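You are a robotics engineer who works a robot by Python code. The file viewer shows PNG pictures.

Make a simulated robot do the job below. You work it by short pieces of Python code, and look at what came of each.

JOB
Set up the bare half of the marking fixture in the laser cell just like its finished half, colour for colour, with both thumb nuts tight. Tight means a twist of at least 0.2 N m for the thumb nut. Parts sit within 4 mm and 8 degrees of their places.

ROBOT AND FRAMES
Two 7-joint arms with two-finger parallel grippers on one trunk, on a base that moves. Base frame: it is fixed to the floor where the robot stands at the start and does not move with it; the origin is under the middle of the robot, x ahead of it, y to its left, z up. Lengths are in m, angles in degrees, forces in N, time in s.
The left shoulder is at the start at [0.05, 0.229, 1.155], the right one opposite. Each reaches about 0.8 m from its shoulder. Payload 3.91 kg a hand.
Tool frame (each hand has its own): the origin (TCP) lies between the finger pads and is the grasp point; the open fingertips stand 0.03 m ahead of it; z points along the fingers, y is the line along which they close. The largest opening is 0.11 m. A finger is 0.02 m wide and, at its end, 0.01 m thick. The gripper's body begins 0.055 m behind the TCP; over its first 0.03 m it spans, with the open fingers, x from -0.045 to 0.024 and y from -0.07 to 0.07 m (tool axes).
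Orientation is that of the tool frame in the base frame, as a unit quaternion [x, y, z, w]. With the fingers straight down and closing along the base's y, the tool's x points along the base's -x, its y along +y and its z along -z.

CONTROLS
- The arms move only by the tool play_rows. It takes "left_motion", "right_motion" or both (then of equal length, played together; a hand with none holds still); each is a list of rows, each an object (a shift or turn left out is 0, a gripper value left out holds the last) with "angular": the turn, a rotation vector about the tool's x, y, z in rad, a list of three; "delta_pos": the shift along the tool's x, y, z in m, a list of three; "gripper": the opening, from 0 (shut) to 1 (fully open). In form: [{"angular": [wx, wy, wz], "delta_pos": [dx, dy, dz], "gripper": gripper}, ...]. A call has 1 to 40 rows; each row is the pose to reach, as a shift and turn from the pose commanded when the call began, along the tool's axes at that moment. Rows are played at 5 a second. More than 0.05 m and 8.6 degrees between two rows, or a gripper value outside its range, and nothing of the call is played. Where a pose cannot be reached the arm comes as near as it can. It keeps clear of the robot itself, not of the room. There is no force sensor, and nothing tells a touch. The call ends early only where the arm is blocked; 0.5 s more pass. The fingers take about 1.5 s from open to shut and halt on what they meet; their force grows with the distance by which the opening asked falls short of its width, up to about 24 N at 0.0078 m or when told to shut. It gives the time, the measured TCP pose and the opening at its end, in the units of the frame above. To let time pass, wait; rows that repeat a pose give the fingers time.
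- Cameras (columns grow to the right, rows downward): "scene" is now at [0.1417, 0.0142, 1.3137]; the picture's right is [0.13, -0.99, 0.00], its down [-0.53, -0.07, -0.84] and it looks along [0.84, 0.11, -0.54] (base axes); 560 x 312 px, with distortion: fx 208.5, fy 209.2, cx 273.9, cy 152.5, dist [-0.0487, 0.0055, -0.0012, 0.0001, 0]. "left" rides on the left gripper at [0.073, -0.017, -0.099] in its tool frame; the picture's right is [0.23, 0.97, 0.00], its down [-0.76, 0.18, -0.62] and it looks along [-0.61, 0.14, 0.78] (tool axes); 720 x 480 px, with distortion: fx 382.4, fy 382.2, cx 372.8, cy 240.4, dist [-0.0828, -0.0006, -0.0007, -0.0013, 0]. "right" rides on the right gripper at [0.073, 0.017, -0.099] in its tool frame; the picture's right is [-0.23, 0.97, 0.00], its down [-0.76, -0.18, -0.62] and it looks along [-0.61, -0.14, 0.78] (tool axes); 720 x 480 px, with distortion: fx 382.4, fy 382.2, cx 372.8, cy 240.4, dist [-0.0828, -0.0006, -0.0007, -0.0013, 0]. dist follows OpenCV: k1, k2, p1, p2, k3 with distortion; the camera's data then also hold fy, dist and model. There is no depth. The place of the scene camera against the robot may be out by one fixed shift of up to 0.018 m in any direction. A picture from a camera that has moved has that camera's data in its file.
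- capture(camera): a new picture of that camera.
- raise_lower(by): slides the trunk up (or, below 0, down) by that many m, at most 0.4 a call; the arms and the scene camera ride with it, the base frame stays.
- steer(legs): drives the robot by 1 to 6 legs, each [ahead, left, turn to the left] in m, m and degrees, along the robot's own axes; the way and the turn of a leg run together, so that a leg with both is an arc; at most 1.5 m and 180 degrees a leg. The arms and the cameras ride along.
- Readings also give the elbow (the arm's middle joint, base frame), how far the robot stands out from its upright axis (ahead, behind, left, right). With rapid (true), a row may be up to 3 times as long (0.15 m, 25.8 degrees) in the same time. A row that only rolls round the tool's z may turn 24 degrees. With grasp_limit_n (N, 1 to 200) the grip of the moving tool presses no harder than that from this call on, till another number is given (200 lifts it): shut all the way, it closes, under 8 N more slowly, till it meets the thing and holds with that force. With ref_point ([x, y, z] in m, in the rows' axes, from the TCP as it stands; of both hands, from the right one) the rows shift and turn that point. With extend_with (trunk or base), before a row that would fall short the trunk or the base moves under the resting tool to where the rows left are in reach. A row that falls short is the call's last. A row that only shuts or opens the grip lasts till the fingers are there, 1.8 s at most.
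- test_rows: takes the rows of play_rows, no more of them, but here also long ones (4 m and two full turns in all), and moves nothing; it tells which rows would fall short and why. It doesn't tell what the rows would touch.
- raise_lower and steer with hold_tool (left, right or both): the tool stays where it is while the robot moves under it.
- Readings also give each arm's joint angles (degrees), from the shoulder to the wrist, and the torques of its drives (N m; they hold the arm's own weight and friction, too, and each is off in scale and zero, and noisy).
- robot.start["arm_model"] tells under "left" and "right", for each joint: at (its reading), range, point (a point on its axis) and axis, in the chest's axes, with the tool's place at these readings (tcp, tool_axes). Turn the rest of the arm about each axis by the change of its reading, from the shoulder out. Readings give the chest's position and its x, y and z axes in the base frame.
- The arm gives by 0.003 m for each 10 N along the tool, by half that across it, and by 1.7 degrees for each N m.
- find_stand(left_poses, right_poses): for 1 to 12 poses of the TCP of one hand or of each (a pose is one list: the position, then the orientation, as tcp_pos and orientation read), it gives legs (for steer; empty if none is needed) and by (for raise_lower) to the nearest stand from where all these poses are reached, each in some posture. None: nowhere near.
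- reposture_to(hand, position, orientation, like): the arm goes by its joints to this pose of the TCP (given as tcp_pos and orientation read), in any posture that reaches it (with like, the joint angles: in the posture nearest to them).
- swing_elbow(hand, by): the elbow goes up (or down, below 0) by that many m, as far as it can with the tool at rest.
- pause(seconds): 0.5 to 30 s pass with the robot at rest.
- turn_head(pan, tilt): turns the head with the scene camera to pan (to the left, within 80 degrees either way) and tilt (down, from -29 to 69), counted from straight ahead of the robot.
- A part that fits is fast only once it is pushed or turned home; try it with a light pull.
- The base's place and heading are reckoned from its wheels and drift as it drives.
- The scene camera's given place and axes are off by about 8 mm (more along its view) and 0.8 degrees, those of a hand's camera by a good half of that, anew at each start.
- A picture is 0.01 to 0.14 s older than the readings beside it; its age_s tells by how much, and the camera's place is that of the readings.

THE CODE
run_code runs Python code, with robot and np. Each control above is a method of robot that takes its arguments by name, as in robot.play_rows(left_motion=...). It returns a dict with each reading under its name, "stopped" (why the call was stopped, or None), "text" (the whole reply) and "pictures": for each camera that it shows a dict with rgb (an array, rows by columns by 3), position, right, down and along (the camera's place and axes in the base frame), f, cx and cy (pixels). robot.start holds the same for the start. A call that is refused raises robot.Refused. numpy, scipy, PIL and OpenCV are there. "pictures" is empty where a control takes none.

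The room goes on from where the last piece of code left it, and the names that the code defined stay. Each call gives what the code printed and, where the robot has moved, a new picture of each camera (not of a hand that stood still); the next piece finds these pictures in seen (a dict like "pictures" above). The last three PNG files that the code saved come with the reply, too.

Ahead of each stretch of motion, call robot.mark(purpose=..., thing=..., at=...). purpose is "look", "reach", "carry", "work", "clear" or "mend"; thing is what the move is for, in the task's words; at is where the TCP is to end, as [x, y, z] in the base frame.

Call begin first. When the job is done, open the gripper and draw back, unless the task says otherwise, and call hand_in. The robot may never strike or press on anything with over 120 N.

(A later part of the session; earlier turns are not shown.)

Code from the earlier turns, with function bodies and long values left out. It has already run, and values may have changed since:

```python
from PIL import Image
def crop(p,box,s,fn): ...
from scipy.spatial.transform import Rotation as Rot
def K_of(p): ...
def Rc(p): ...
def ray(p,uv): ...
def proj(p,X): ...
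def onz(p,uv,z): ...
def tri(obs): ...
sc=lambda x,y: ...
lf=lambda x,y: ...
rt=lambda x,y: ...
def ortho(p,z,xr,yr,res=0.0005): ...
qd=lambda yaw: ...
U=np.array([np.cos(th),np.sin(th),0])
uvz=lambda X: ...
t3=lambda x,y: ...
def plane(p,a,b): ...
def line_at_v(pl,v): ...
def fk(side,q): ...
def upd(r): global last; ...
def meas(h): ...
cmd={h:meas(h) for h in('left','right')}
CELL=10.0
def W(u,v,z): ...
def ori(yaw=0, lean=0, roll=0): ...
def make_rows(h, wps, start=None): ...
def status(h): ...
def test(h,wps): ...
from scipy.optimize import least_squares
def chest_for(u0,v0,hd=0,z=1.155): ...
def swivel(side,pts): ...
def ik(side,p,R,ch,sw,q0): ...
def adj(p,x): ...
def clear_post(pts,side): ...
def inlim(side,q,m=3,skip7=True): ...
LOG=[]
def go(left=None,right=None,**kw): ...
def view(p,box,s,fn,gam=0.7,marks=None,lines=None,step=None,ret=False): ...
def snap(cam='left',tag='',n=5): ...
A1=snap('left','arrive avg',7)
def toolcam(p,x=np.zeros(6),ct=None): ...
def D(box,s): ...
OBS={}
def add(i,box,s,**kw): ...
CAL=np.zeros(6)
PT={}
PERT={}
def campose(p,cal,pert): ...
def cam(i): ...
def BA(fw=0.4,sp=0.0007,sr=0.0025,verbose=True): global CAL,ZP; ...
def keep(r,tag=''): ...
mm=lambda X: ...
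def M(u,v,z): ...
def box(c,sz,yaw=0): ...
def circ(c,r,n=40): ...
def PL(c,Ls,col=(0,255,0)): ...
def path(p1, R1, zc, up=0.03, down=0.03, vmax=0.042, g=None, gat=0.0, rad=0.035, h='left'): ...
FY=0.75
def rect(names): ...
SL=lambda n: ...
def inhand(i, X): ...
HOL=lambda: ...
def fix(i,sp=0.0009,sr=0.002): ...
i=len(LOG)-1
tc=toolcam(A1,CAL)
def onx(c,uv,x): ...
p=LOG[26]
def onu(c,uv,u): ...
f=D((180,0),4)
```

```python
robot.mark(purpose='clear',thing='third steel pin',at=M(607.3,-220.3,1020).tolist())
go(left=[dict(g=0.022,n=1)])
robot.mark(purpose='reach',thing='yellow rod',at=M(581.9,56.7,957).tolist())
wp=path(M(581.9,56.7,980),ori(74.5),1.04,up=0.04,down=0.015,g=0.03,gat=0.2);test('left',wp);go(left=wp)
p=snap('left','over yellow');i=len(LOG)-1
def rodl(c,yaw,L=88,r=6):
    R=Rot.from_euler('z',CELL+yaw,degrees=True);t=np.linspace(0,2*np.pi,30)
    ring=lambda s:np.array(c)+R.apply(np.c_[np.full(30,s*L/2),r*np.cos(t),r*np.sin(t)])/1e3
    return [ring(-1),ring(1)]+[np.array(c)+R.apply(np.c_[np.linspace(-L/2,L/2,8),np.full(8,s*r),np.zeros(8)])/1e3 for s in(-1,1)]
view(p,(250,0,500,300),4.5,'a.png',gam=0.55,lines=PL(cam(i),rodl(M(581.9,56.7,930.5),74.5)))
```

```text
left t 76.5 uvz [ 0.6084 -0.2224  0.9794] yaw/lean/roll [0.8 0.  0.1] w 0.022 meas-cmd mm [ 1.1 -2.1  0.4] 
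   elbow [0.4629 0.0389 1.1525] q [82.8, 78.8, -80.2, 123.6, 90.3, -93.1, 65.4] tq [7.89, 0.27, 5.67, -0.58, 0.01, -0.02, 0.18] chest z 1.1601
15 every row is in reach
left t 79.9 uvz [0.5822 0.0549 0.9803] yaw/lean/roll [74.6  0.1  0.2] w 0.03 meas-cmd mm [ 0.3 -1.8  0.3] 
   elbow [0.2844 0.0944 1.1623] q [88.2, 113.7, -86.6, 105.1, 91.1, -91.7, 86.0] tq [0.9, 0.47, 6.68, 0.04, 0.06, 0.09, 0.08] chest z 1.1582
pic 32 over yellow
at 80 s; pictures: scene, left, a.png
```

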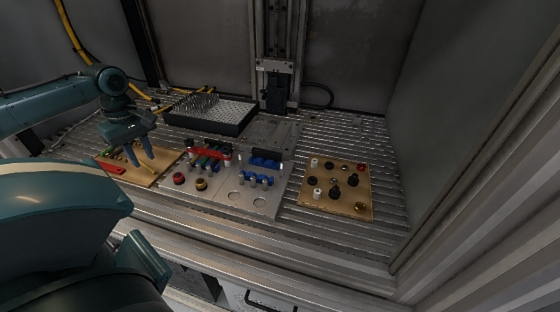

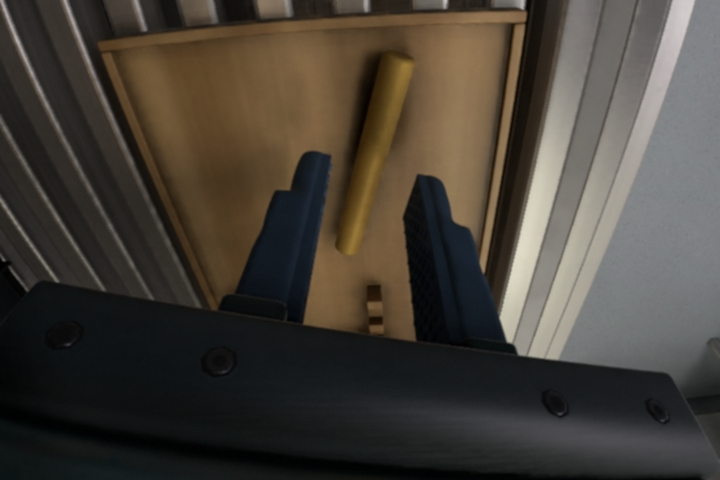

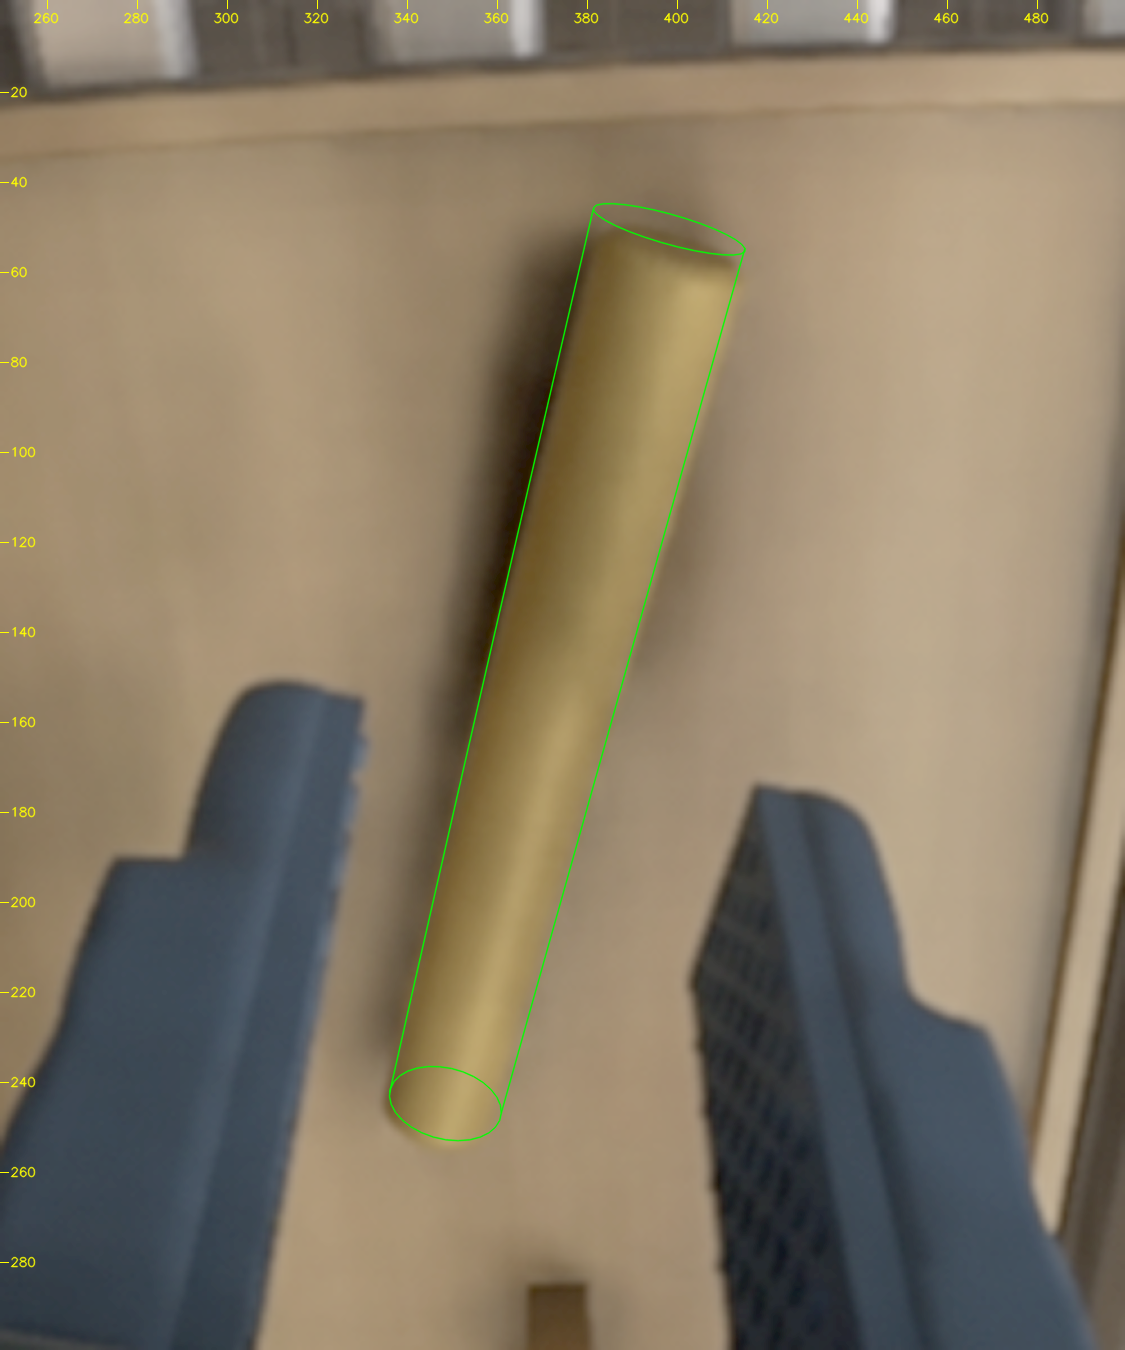

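```python
go(left=[dict(p=M(582.3,58.0,956.7),v=0.007,g=0.024),dict(g=0.0,n=1)],grasp_limit_n=18)
p=snap('left','yellow gripped');i=len(LOG)-1
view(p,(250,0,500,320),4.5,'a.png',gam=0.55,lines=PL(cam(i),rodl(M(582.3,58.0,930.3),74.5)))
```

```text
left t 82.1 uvz [0.5827 0.0569 0.959 ] yaw/lean/roll [74.6  0.1  0.1] w 0.0112 meas-cmd mm [ 0.4 -1.1  2.3] 
   elbow [0.2833 0.0948 1.1632] q [87.0, 113.6, -89.8, 104.8, 90.4, -87.3, 85.7] tq [0.82, 0.9, 6.34, -0.81, 0.03, 0.07, 0.07] chest z 1.1582
pic 33 yellow gripped
at 82 s; pictures: scene, left, a.png
```

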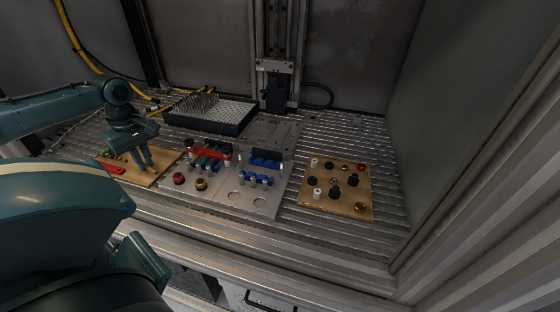

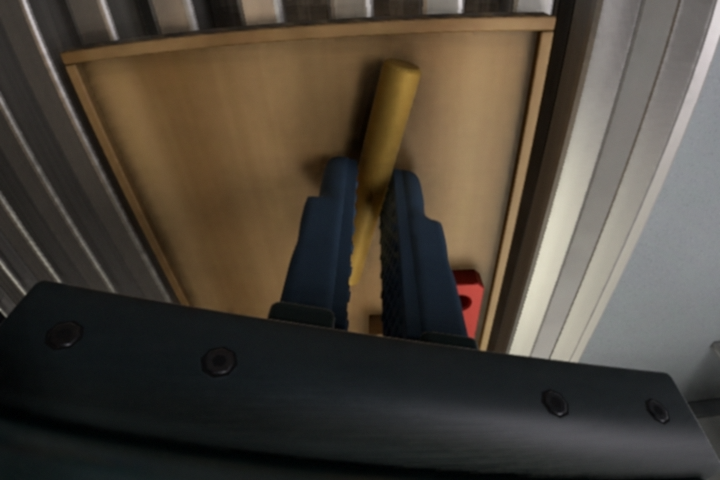

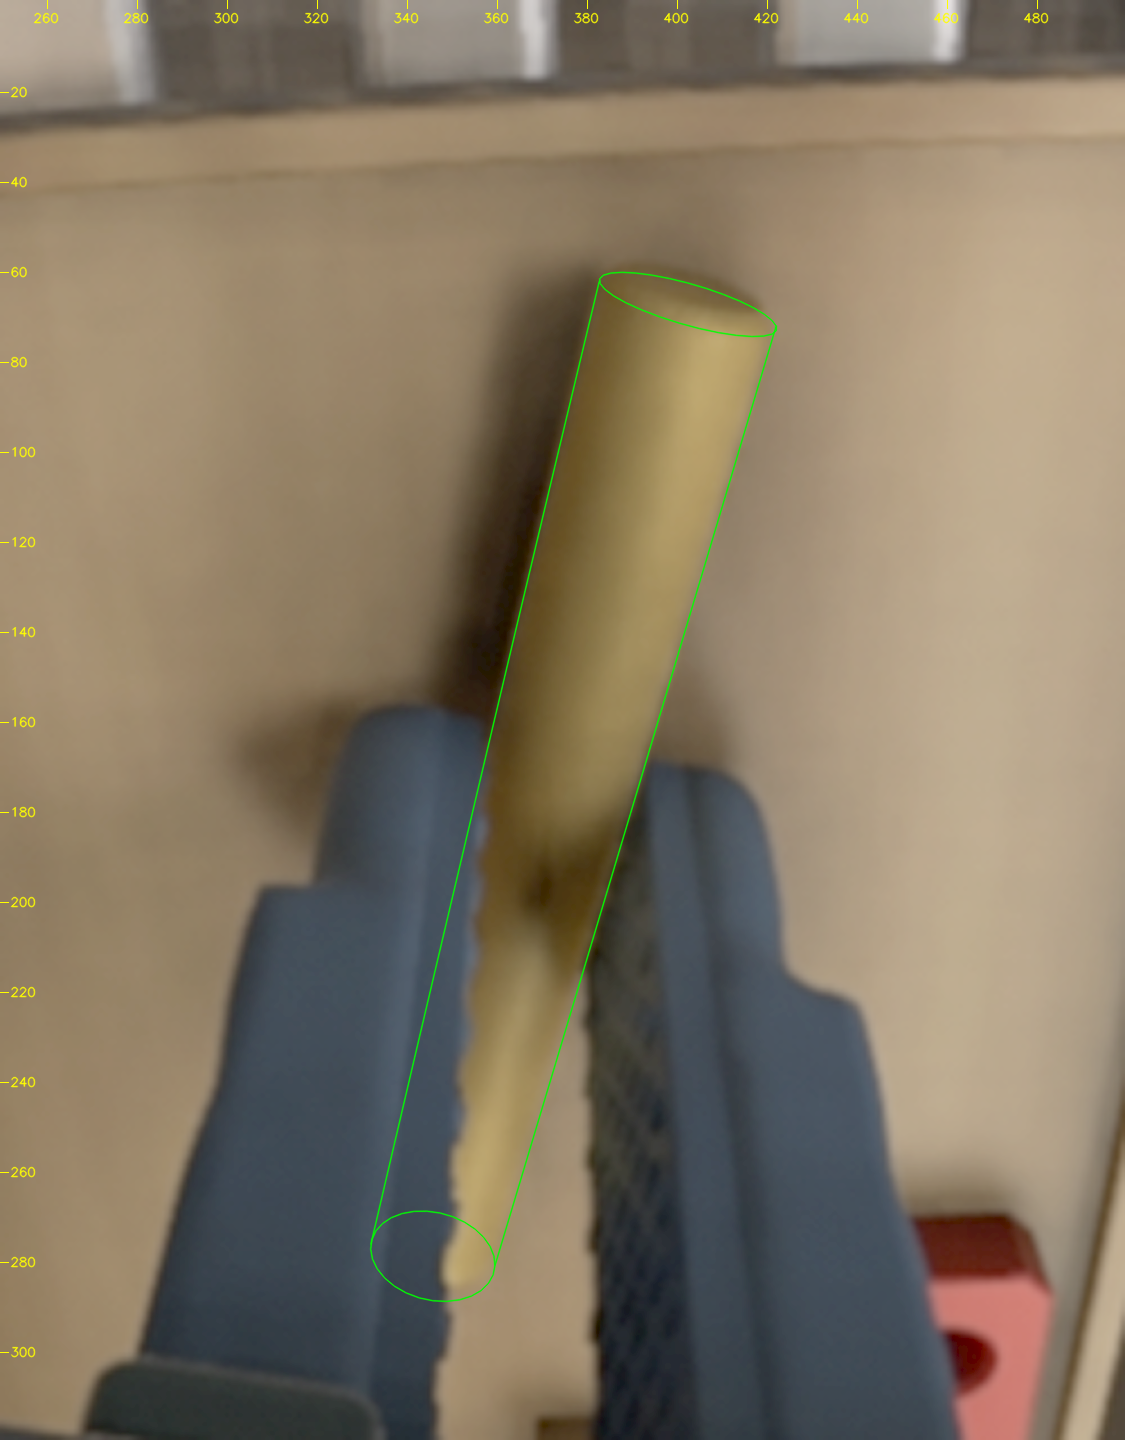

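```python
def tcp_for(X,R,off): return np.array(X)-R.apply(np.array(off)/1e3)
Ry=ori(FY,roll=12);offy=(0.4,0,28)
robot.mark(purpose='carry',thing='yellow rod',at=tcp_for(M(658.7,-219.8,950),Ry,offy).tolist())
wp=path(tcp_for(M(658.7,-219.8,973),Ry,offy),Ry,1.045,up=0.055,down=0.03);test('left',wp);go(left=wp)
p=snap('left','yellow over groove');i=len(LOG)-1
PINS=lambda:[circ(PT[k]+[0,0,0.0315],5) for k in('hR','hM','hL')]
view(p,(200,0,560,330),4,'a.png',gam=0.55,lines=PL(cam(i),rodl(M(658.7,-219.8,973),FY))+PL(cam(i),PINS()+SL(1)+SL(2),(255,0,0)))
view(p,(200,0,560,330),4,'b.png',gam=0.55)
```

```text
15 every row is in reach
left t 85.4 uvz [ 0.6612 -0.2265  1.0006] yaw/lean/roll [ 1.   0.1 11.9] w 0.0112 meas-cmd mm [ 2.  -0.8  0.2] 
   elbow [ 0.5104 -0.0057  1.1613] q [90.0, 66.4, -84.8, 110.7, 86.7, -105.6, 64.4] tq [10.29, 0.16, 6.46, -0.91, -0.05, -0.06, 0.08] chest z 1.1583
pic 34 yellow over groove
at 85 s; pictures: scene, left, a.png, b.png
```

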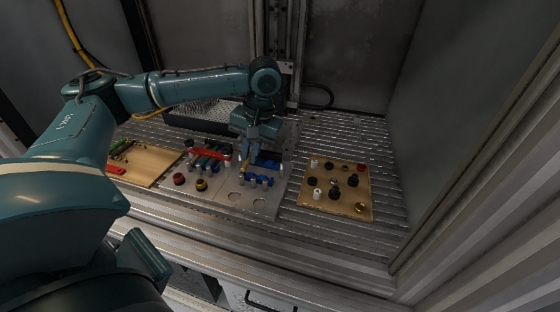

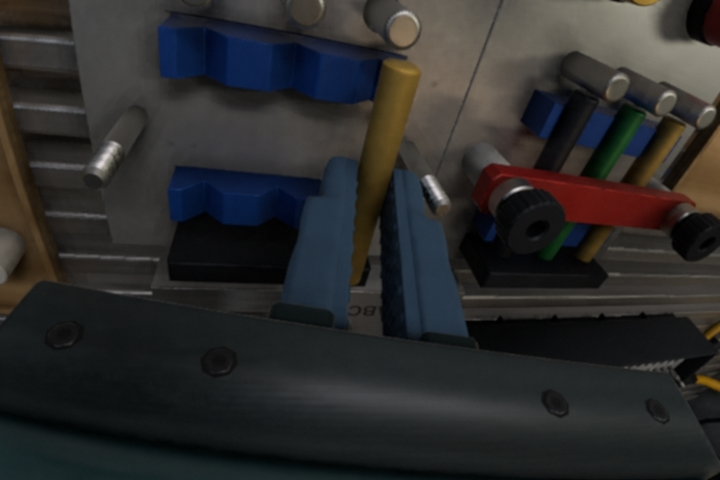

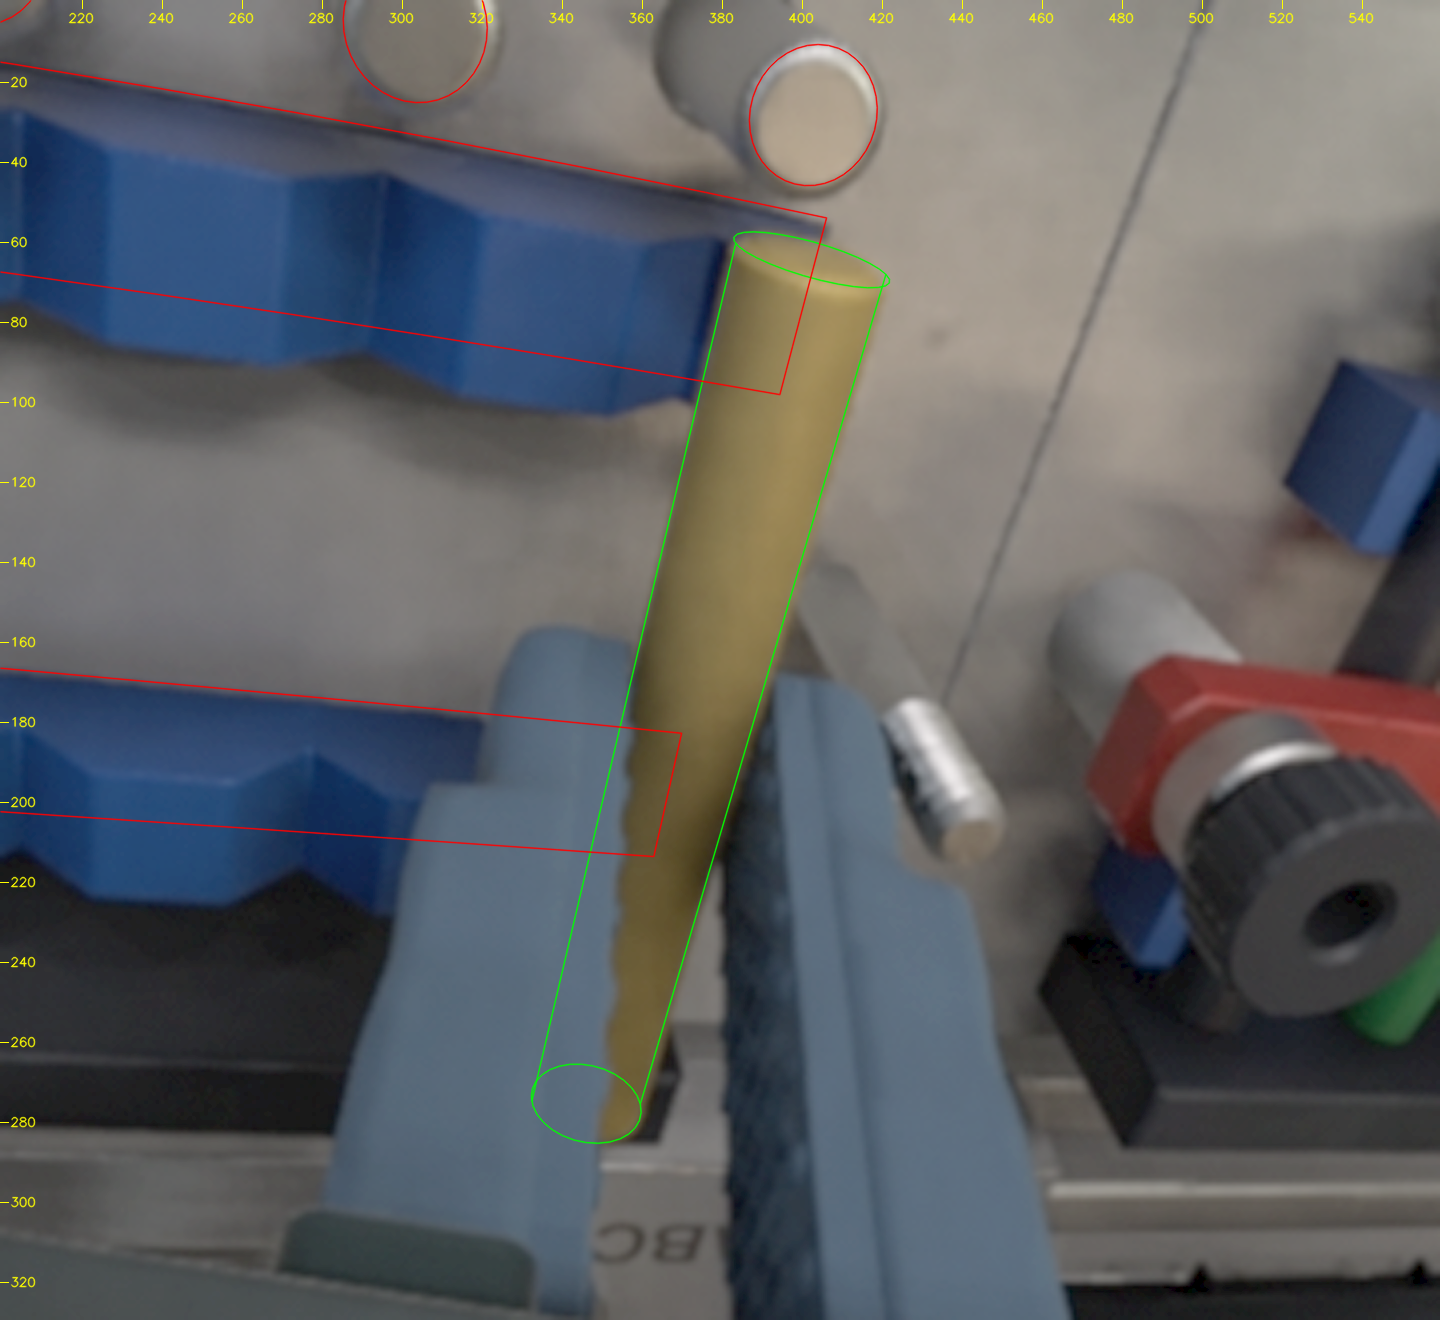

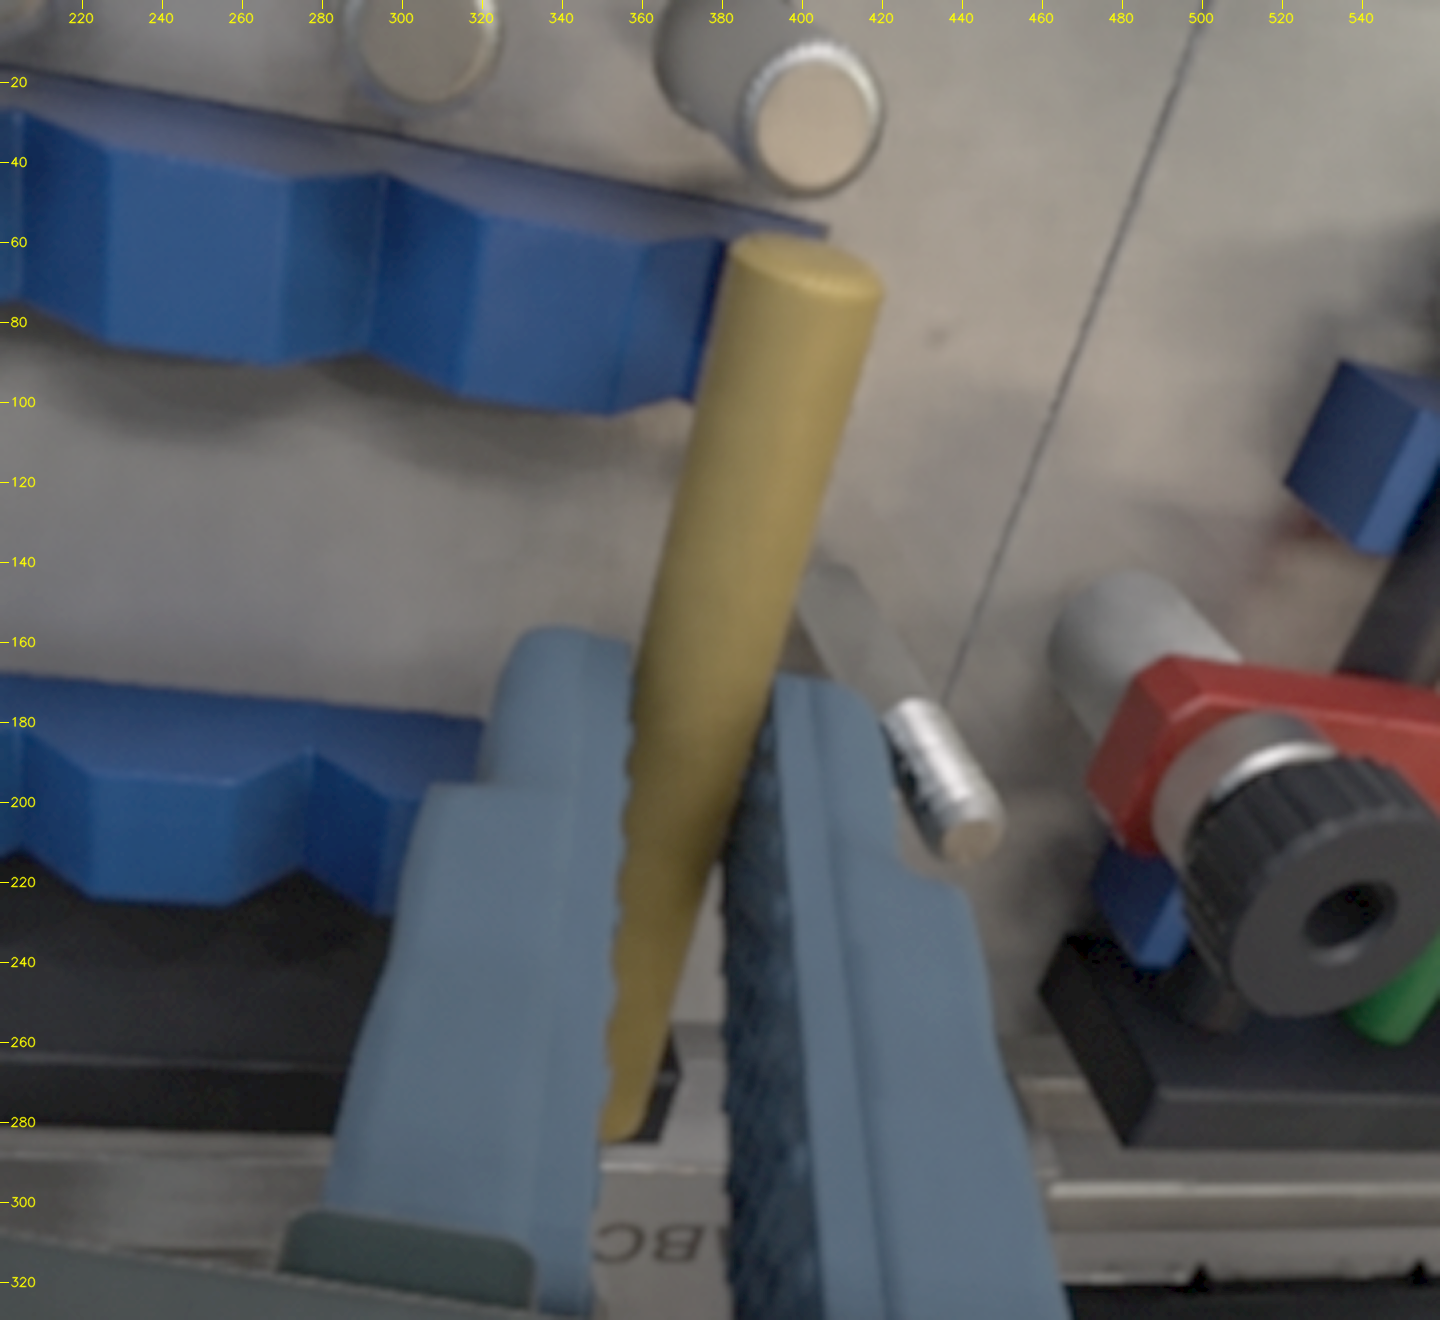

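```python
go(left=[dict(p=tcp_for(M(659.0,-219.9,958),Ry,offy),v=0.005),dict(p=tcp_for(M(659.0,-219.9,949.3),Ry,offy),v=0.003),dict(n=1)])
p=snap('left','yellow in groove');i=len(LOG)-1
view(p,(200,0,560,330),4,'a.png',gam=0.55,lines=PL(cam(i),PINS()+SL(1),(255,0,0)))
```

```text
left t 87.0 uvz [ 0.6599 -0.2269  0.9794] yaw/lean/roll [ 1.   0.1 11.9] w 0.0112 meas-cmd mm [ 0.4 -1.2  2.7] 
   elbow [ 0.5105 -0.0047  1.1527] q [87.4, 66.6, -85.8, 110.8, 84.5, -102.8, 64.4] tq [9.11, -0.52, 5.16, -0.7, 0.03, -0.09, 0.16] chest z 1.1584
pic 35 yellow in groove
at 87 s; pictures: scene, left, a.png
```

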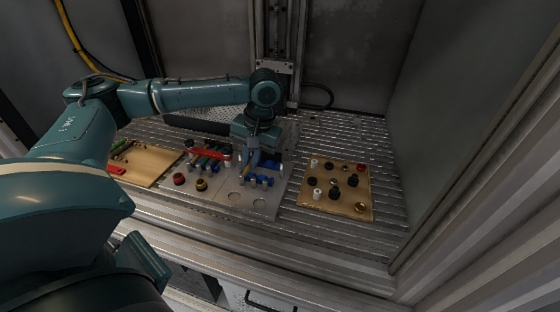

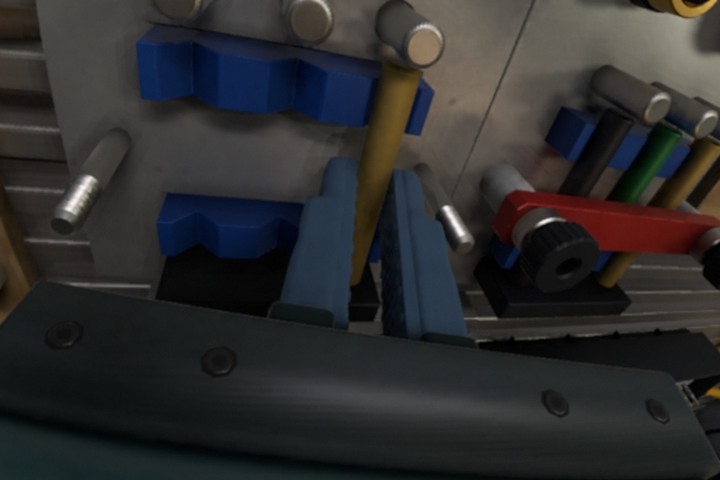

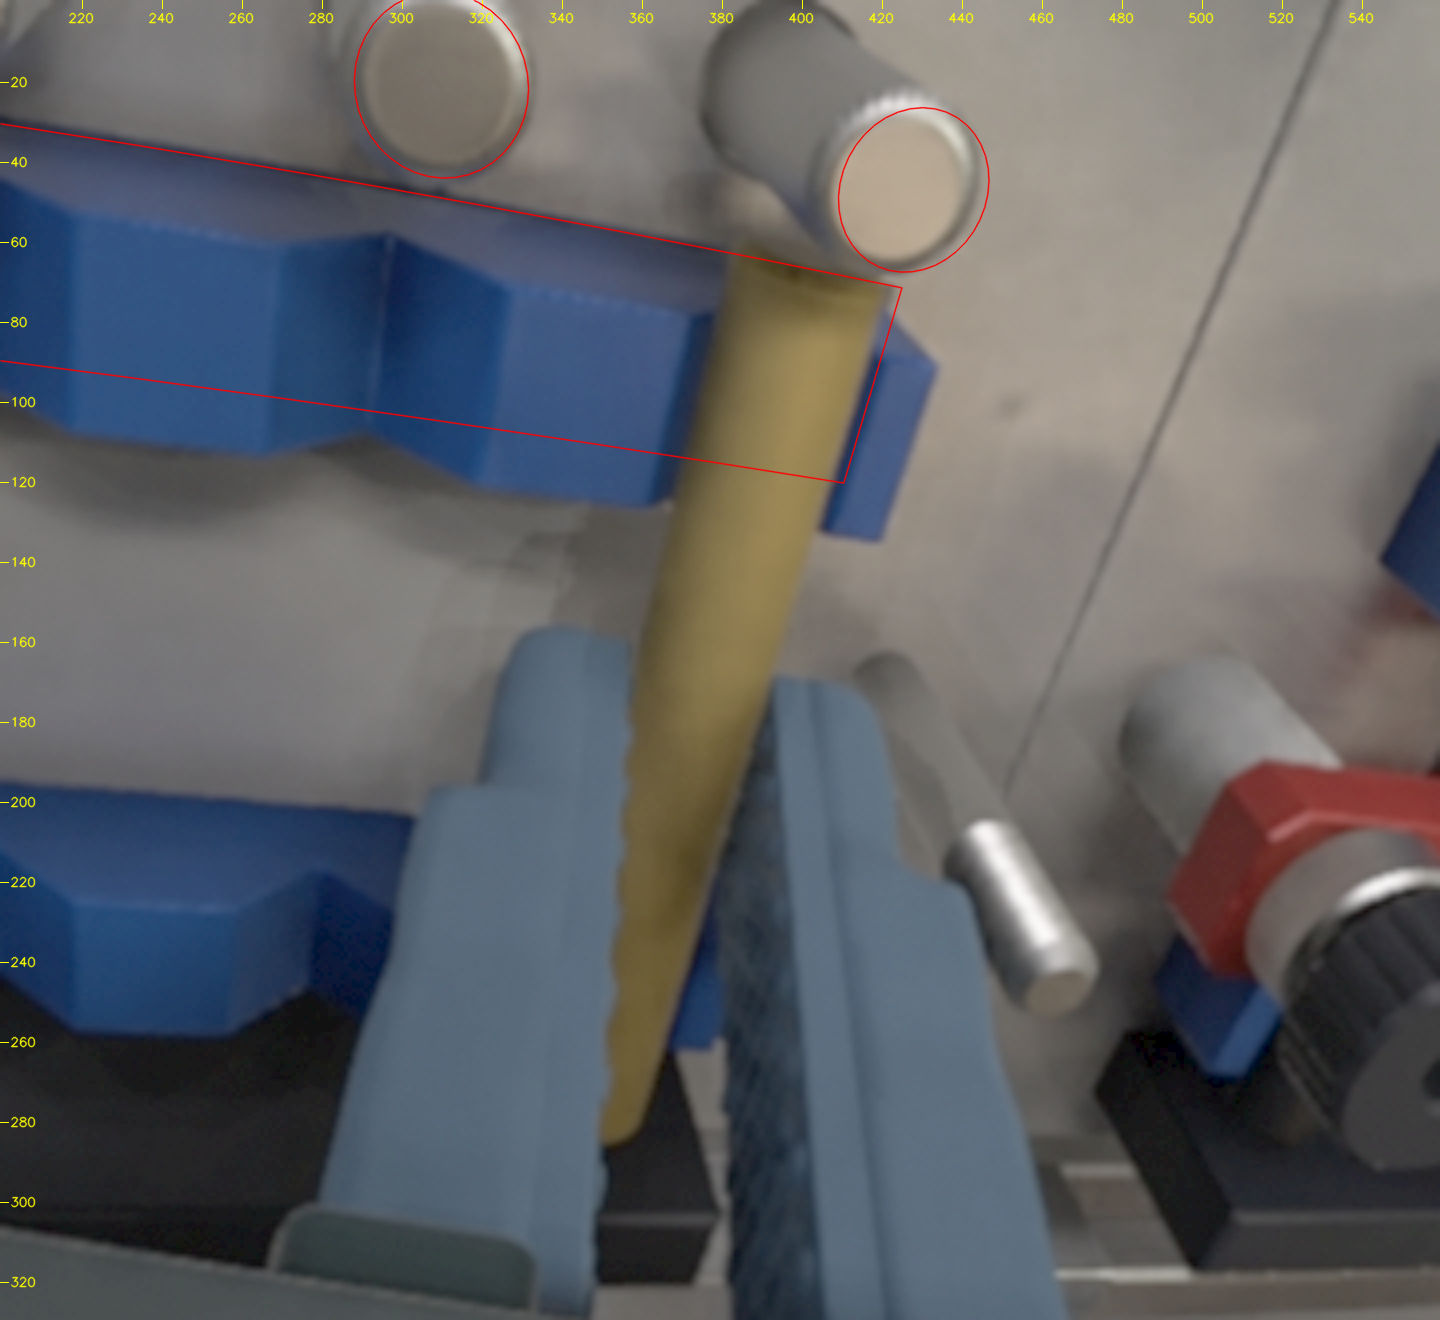

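```python
f9=D((170,0),3.6);f10=D((180,60),4)
for nm,o in dict(kF=[(9,f9(383,843)),(10,f10(256,838)),(14,(604,221))],kN=[(9,f9(798,912)),(10,f10(968,953)),(14,(710,49))],gF=[(9,f9(381,968)),(14,(658,232))]).items():
    X,e=tri([(cam(i),u) for i,u in o]);print(nm,mm(X),e)
robot.mark(purpose='clear',thing='yellow rod',at=tcp_for(M(659,-226,985),Ry,offy).tolist())
go(left=[dict(p=tcp_for(M(659.0,-219.9,950.6),Ry,offy),n=1),dict(g=0.017,n=1)])
robot.mark(purpose='reach',thing='black rod',at=M(617.3,177.9,965).tolist())
p0=cmd['left'][0];up=[dict(p=p0-Ry.apply([0,0,d]),n=1) for d in(0.004,0.012,0.024,0.04)]
sv=cmd['left'];cmd['left']=(up[-1]['p'],Ry)
wp=up+path(M(617.3,177.9,990),ori(1.3),1.045,up=0.0,down=0.015,g=0.024,gat=0.2);cmd['left']=sv
test('left',wp);go(left=wp)
p=snap('left','over black');i=len(LOG)-1
view(p,(250,0,560,300),4.5,'a.png',gam=0.55,lines=PL(cam(i),rodl(M(617.3,177.9,938),1.3)+rodl(M(614.5,213,938),1.6)))
```

```text
kF [662.7 184.6 931. ] [array([-0.6,  0.5]), array([1. , 0.7]), array([-1.4, -0.4])]
kN [575.3 172.5 941.4] [array([-0.5, -1.4]), array([-0.1,  0.9]), array([ 2. , -0.6])]
gF [659.7 217.5 933.7] [array([-0. , -0.1]), array([0.1, 0. ])]
left t 87.7 uvz [ 0.6609 -0.226   0.9786] yaw/lean/roll [ 1.   0.1 11.9] w 0.0173 meas-cmd mm [ 1.4 -0.3  0.6] 
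   elbow [ 0.5105 -0.0047  1.1527] q [87.4, 66.6, -85.8, 110.8, 84.5, -102.9, 64.5] tq [11.08, 0.45, 6.3, -0.57, 0.05, -0.18, 0.12] chest z 1.1582
20 every row is in reach
left t 92.2 uvz [0.6162 0.1765 0.9916] yaw/lean/roll [ 1.3 -0.1  0.4] w 0.0242 meas-cmd mm [-1.1 -1.4  1.6] 
   elbow [0.33   0.0928 1.1547] q [90.3, 105.4, -85.1, 73.2, 88.1, -95.0, -11.2] tq [2.19, 0.06, 6.08, -0.2, 0.06, 0.11, 0.14] chest z 1.1556
pic 36 over black
at 92 s; pictures: scene, left, a.png
```

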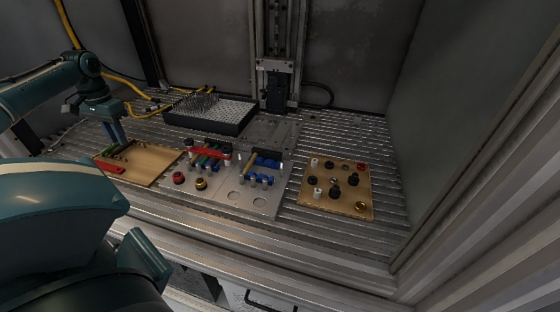

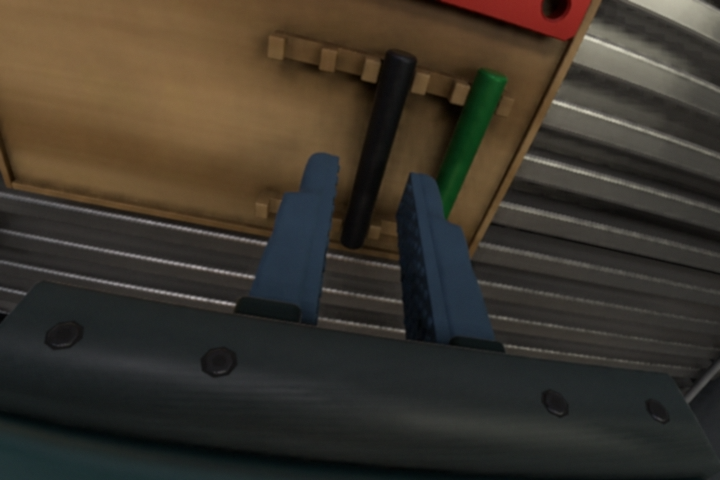

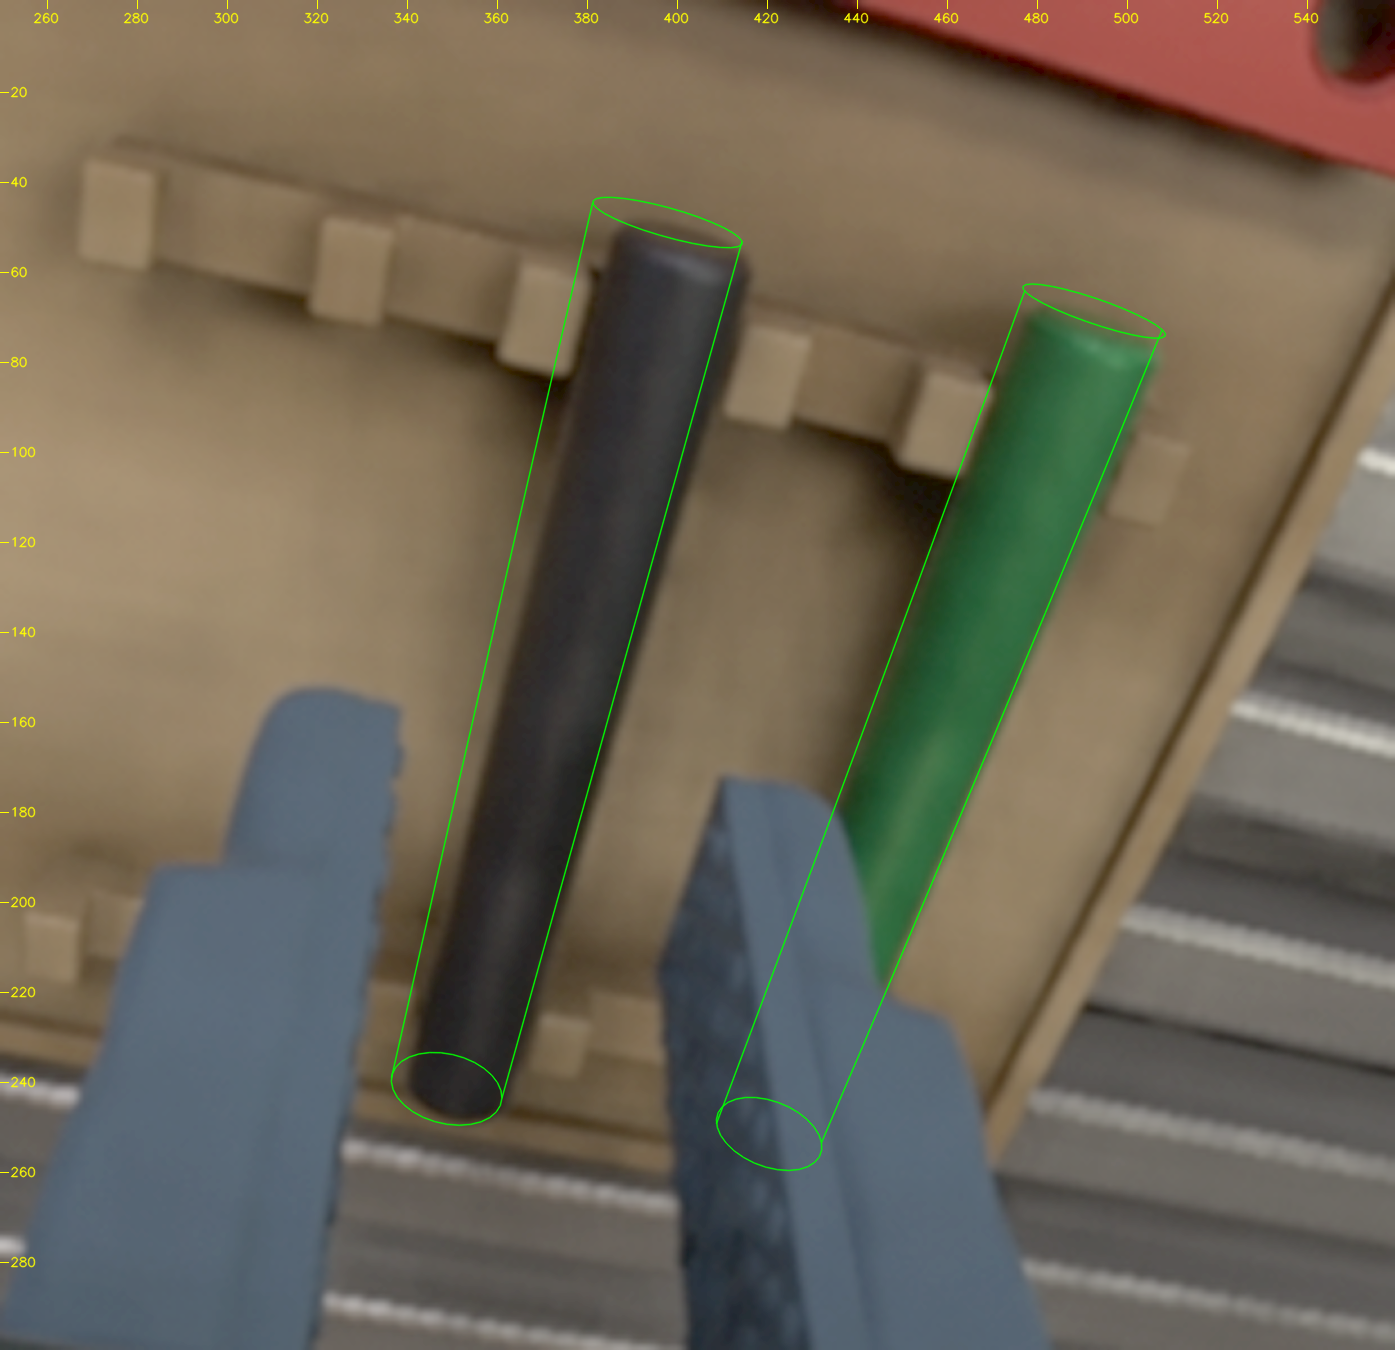

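```python
f=D((250,0),4.5)
def axisfit(obs):
    # obs: (pic, near-end centre px, far-end centre px)
    def res(x):
        c=M(*x[:3]);e=Rot.from_euler('z',CELL+x[3],degrees=True).apply([0.044,0,0])
        return np.concatenate([np.r_[proj(cam(i),c-e)-a,(proj(cam(i),c+e)-b) if b is not None else []] for i,a,b in obs])
    r=least_squares(res,[617,180,935,1]);print(np.round(r.x,1),np.round(r.fun,1));return r.x
k=axisfit([(36,f(683,248),f(460,1082)),(9,f9(798,912),f9(382,843)),(10,f10(968,953),f10(256,838))])
g=axisfit([(36,f(1097,337),None),(9,f9(771,1027),f9(381,968))])
print(mm(onz(cam(36),f(683,248),k[2]/1e3)),mm(onz(cam(36),f(460,1082),k[2]/1e3)))
```

```text
[618.3 179.4 935.6   1.1] [-0.3 -3.2 -0.6  0.2 -1.5 -0.1 -0.6 -0.2 -3.   0.7 -0.3  0.8]
[616.  213.2 937.8   0.6] [-0.2 -1.3 -1.9  1.1 -1.1 -0.1]
[575.3 178.9 935.6] [662.1 180.4 935.6]
at 92 s; pictures: none, as the robot has not moved
```

```python
go(left=[dict(p=M(618.7,179.6,980),R=ori(1.1),n=2),dict(p=M(618.7,179.6,960.7),v=0.007),dict(g=0.0,n=1)],grasp_limit_n=18)
p=snap('left','black gripped');i=len(LOG)-1
def rod_tool(off,L=88,r=6):
    t=np.linspace(0,2*np.pi,30);o=np.array(off)
    ring=lambda s:(o+np.c_[np.full(30,s*L/2),r*np.cos(t),r*np.sin(t)])/1e3
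    return [ring(-1),ring(1)]+[(o+np.c_[np.linspace(-L/2,L/2,8),np.full(8,s*r),np.zeros(8)])/1e3 for s in(-1,1)]
tc=toolcam(A1,CAL)
a=view(p,(320,30,440,320),4.5,'',gam=0.55,lines=PL(tc,rod_tool((0,0,26.5))),ret=True);b=view(LOG[34],(320,30,440,320),4.5,'',gam=0.55,lines=PL(tc,rod_tool((0,0,26.5))),ret=True)
Image.fromarray(np.hstack([a,b])).save('a.png')
```

```text
left t 94.4 uvz [0.6186 0.1781 0.9615] yaw/lean/roll [ 1.3 -0.  -0.1] w 0.0112 meas-cmd mm [-0.1 -1.5  0.8] 
   elbow [0.3313 0.0913 1.1577] q [88.9, 105.1, -90.0, 72.0, 90.7, -89.1, -11.9] tq [2.4, 0.19, 6.2, -0.75, 0.13, 0.09, 0.08] chest z 1.1556
pic 37 black gripped
at 94 s; pictures: scene, left, a.png
```

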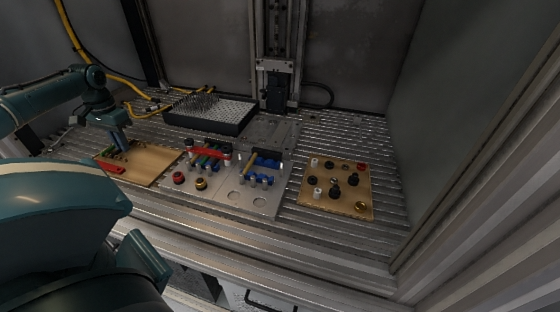

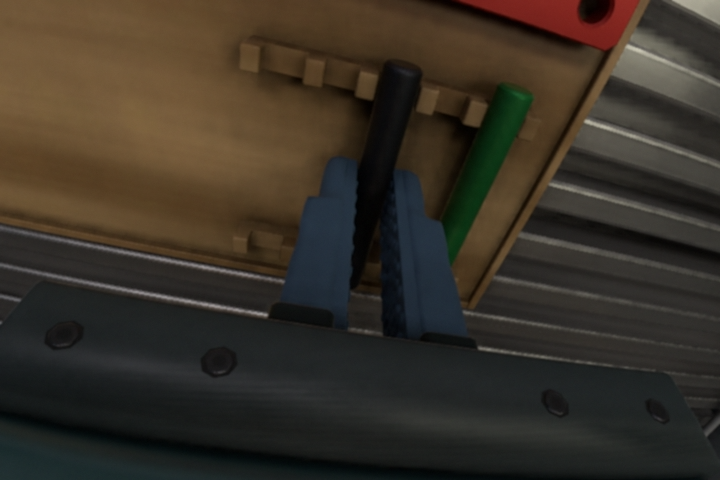

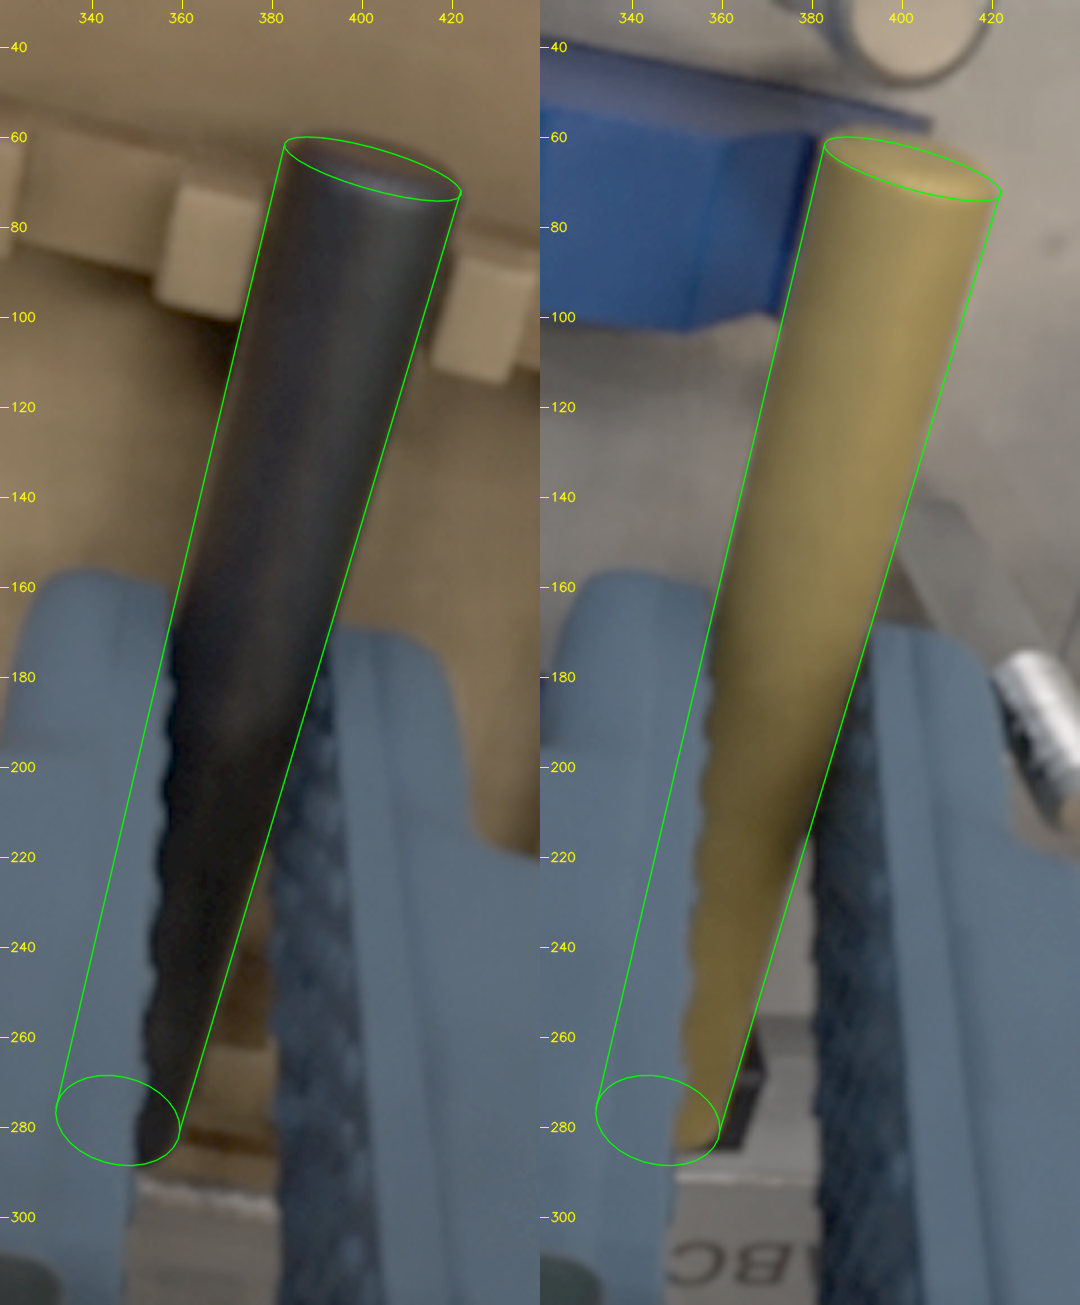

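```python
Rk=ori(FY,roll=-12);offk=(0,0,26.3)
robot.mark(purpose='carry',thing='black rod',at=tcp_for(M(659.6,-279.8,950),Rk,offk).tolist())
wp=path(tcp_for(M(659.6,-279.8,973),Rk,offk),Rk,1.045,up=0.045,down=0.03);test('left',wp);go(left=wp)
p=snap('left','black over groove');i=len(LOG)-1
STUD=lambda:[circ(PT[k],3) for k in('studL','studR')]
view(p,(240,0,620,330),4,'a.png',gam=0.55,lines=PL(cam(i),rodl(M(659.6,-279.8,973),FY))+PL(cam(i),PINS()+SL(1)+SL(2)+STUD(),(255,0,0)))
```

```text
18 every row is in reach
left t 98.4 uvz [ 0.6602 -0.2744  1.    ] yaw/lean/roll [  0.8  -0.1 -11.9] w 0.0112 meas-cmd mm [ 0.7 -0.1  1.3] 
   elbow [0.4949 0.0137 1.1586] q [87.8, 71.3, -82.9, 111.5, 96.9, -84.6, 61.1] tq [10.03, 0.49, 6.39, -0.16, 0.18, 0.29, 0.05] chest z 1.1619
pic 38 black over groove
at 98 s; pictures: scene, left, a.png
```

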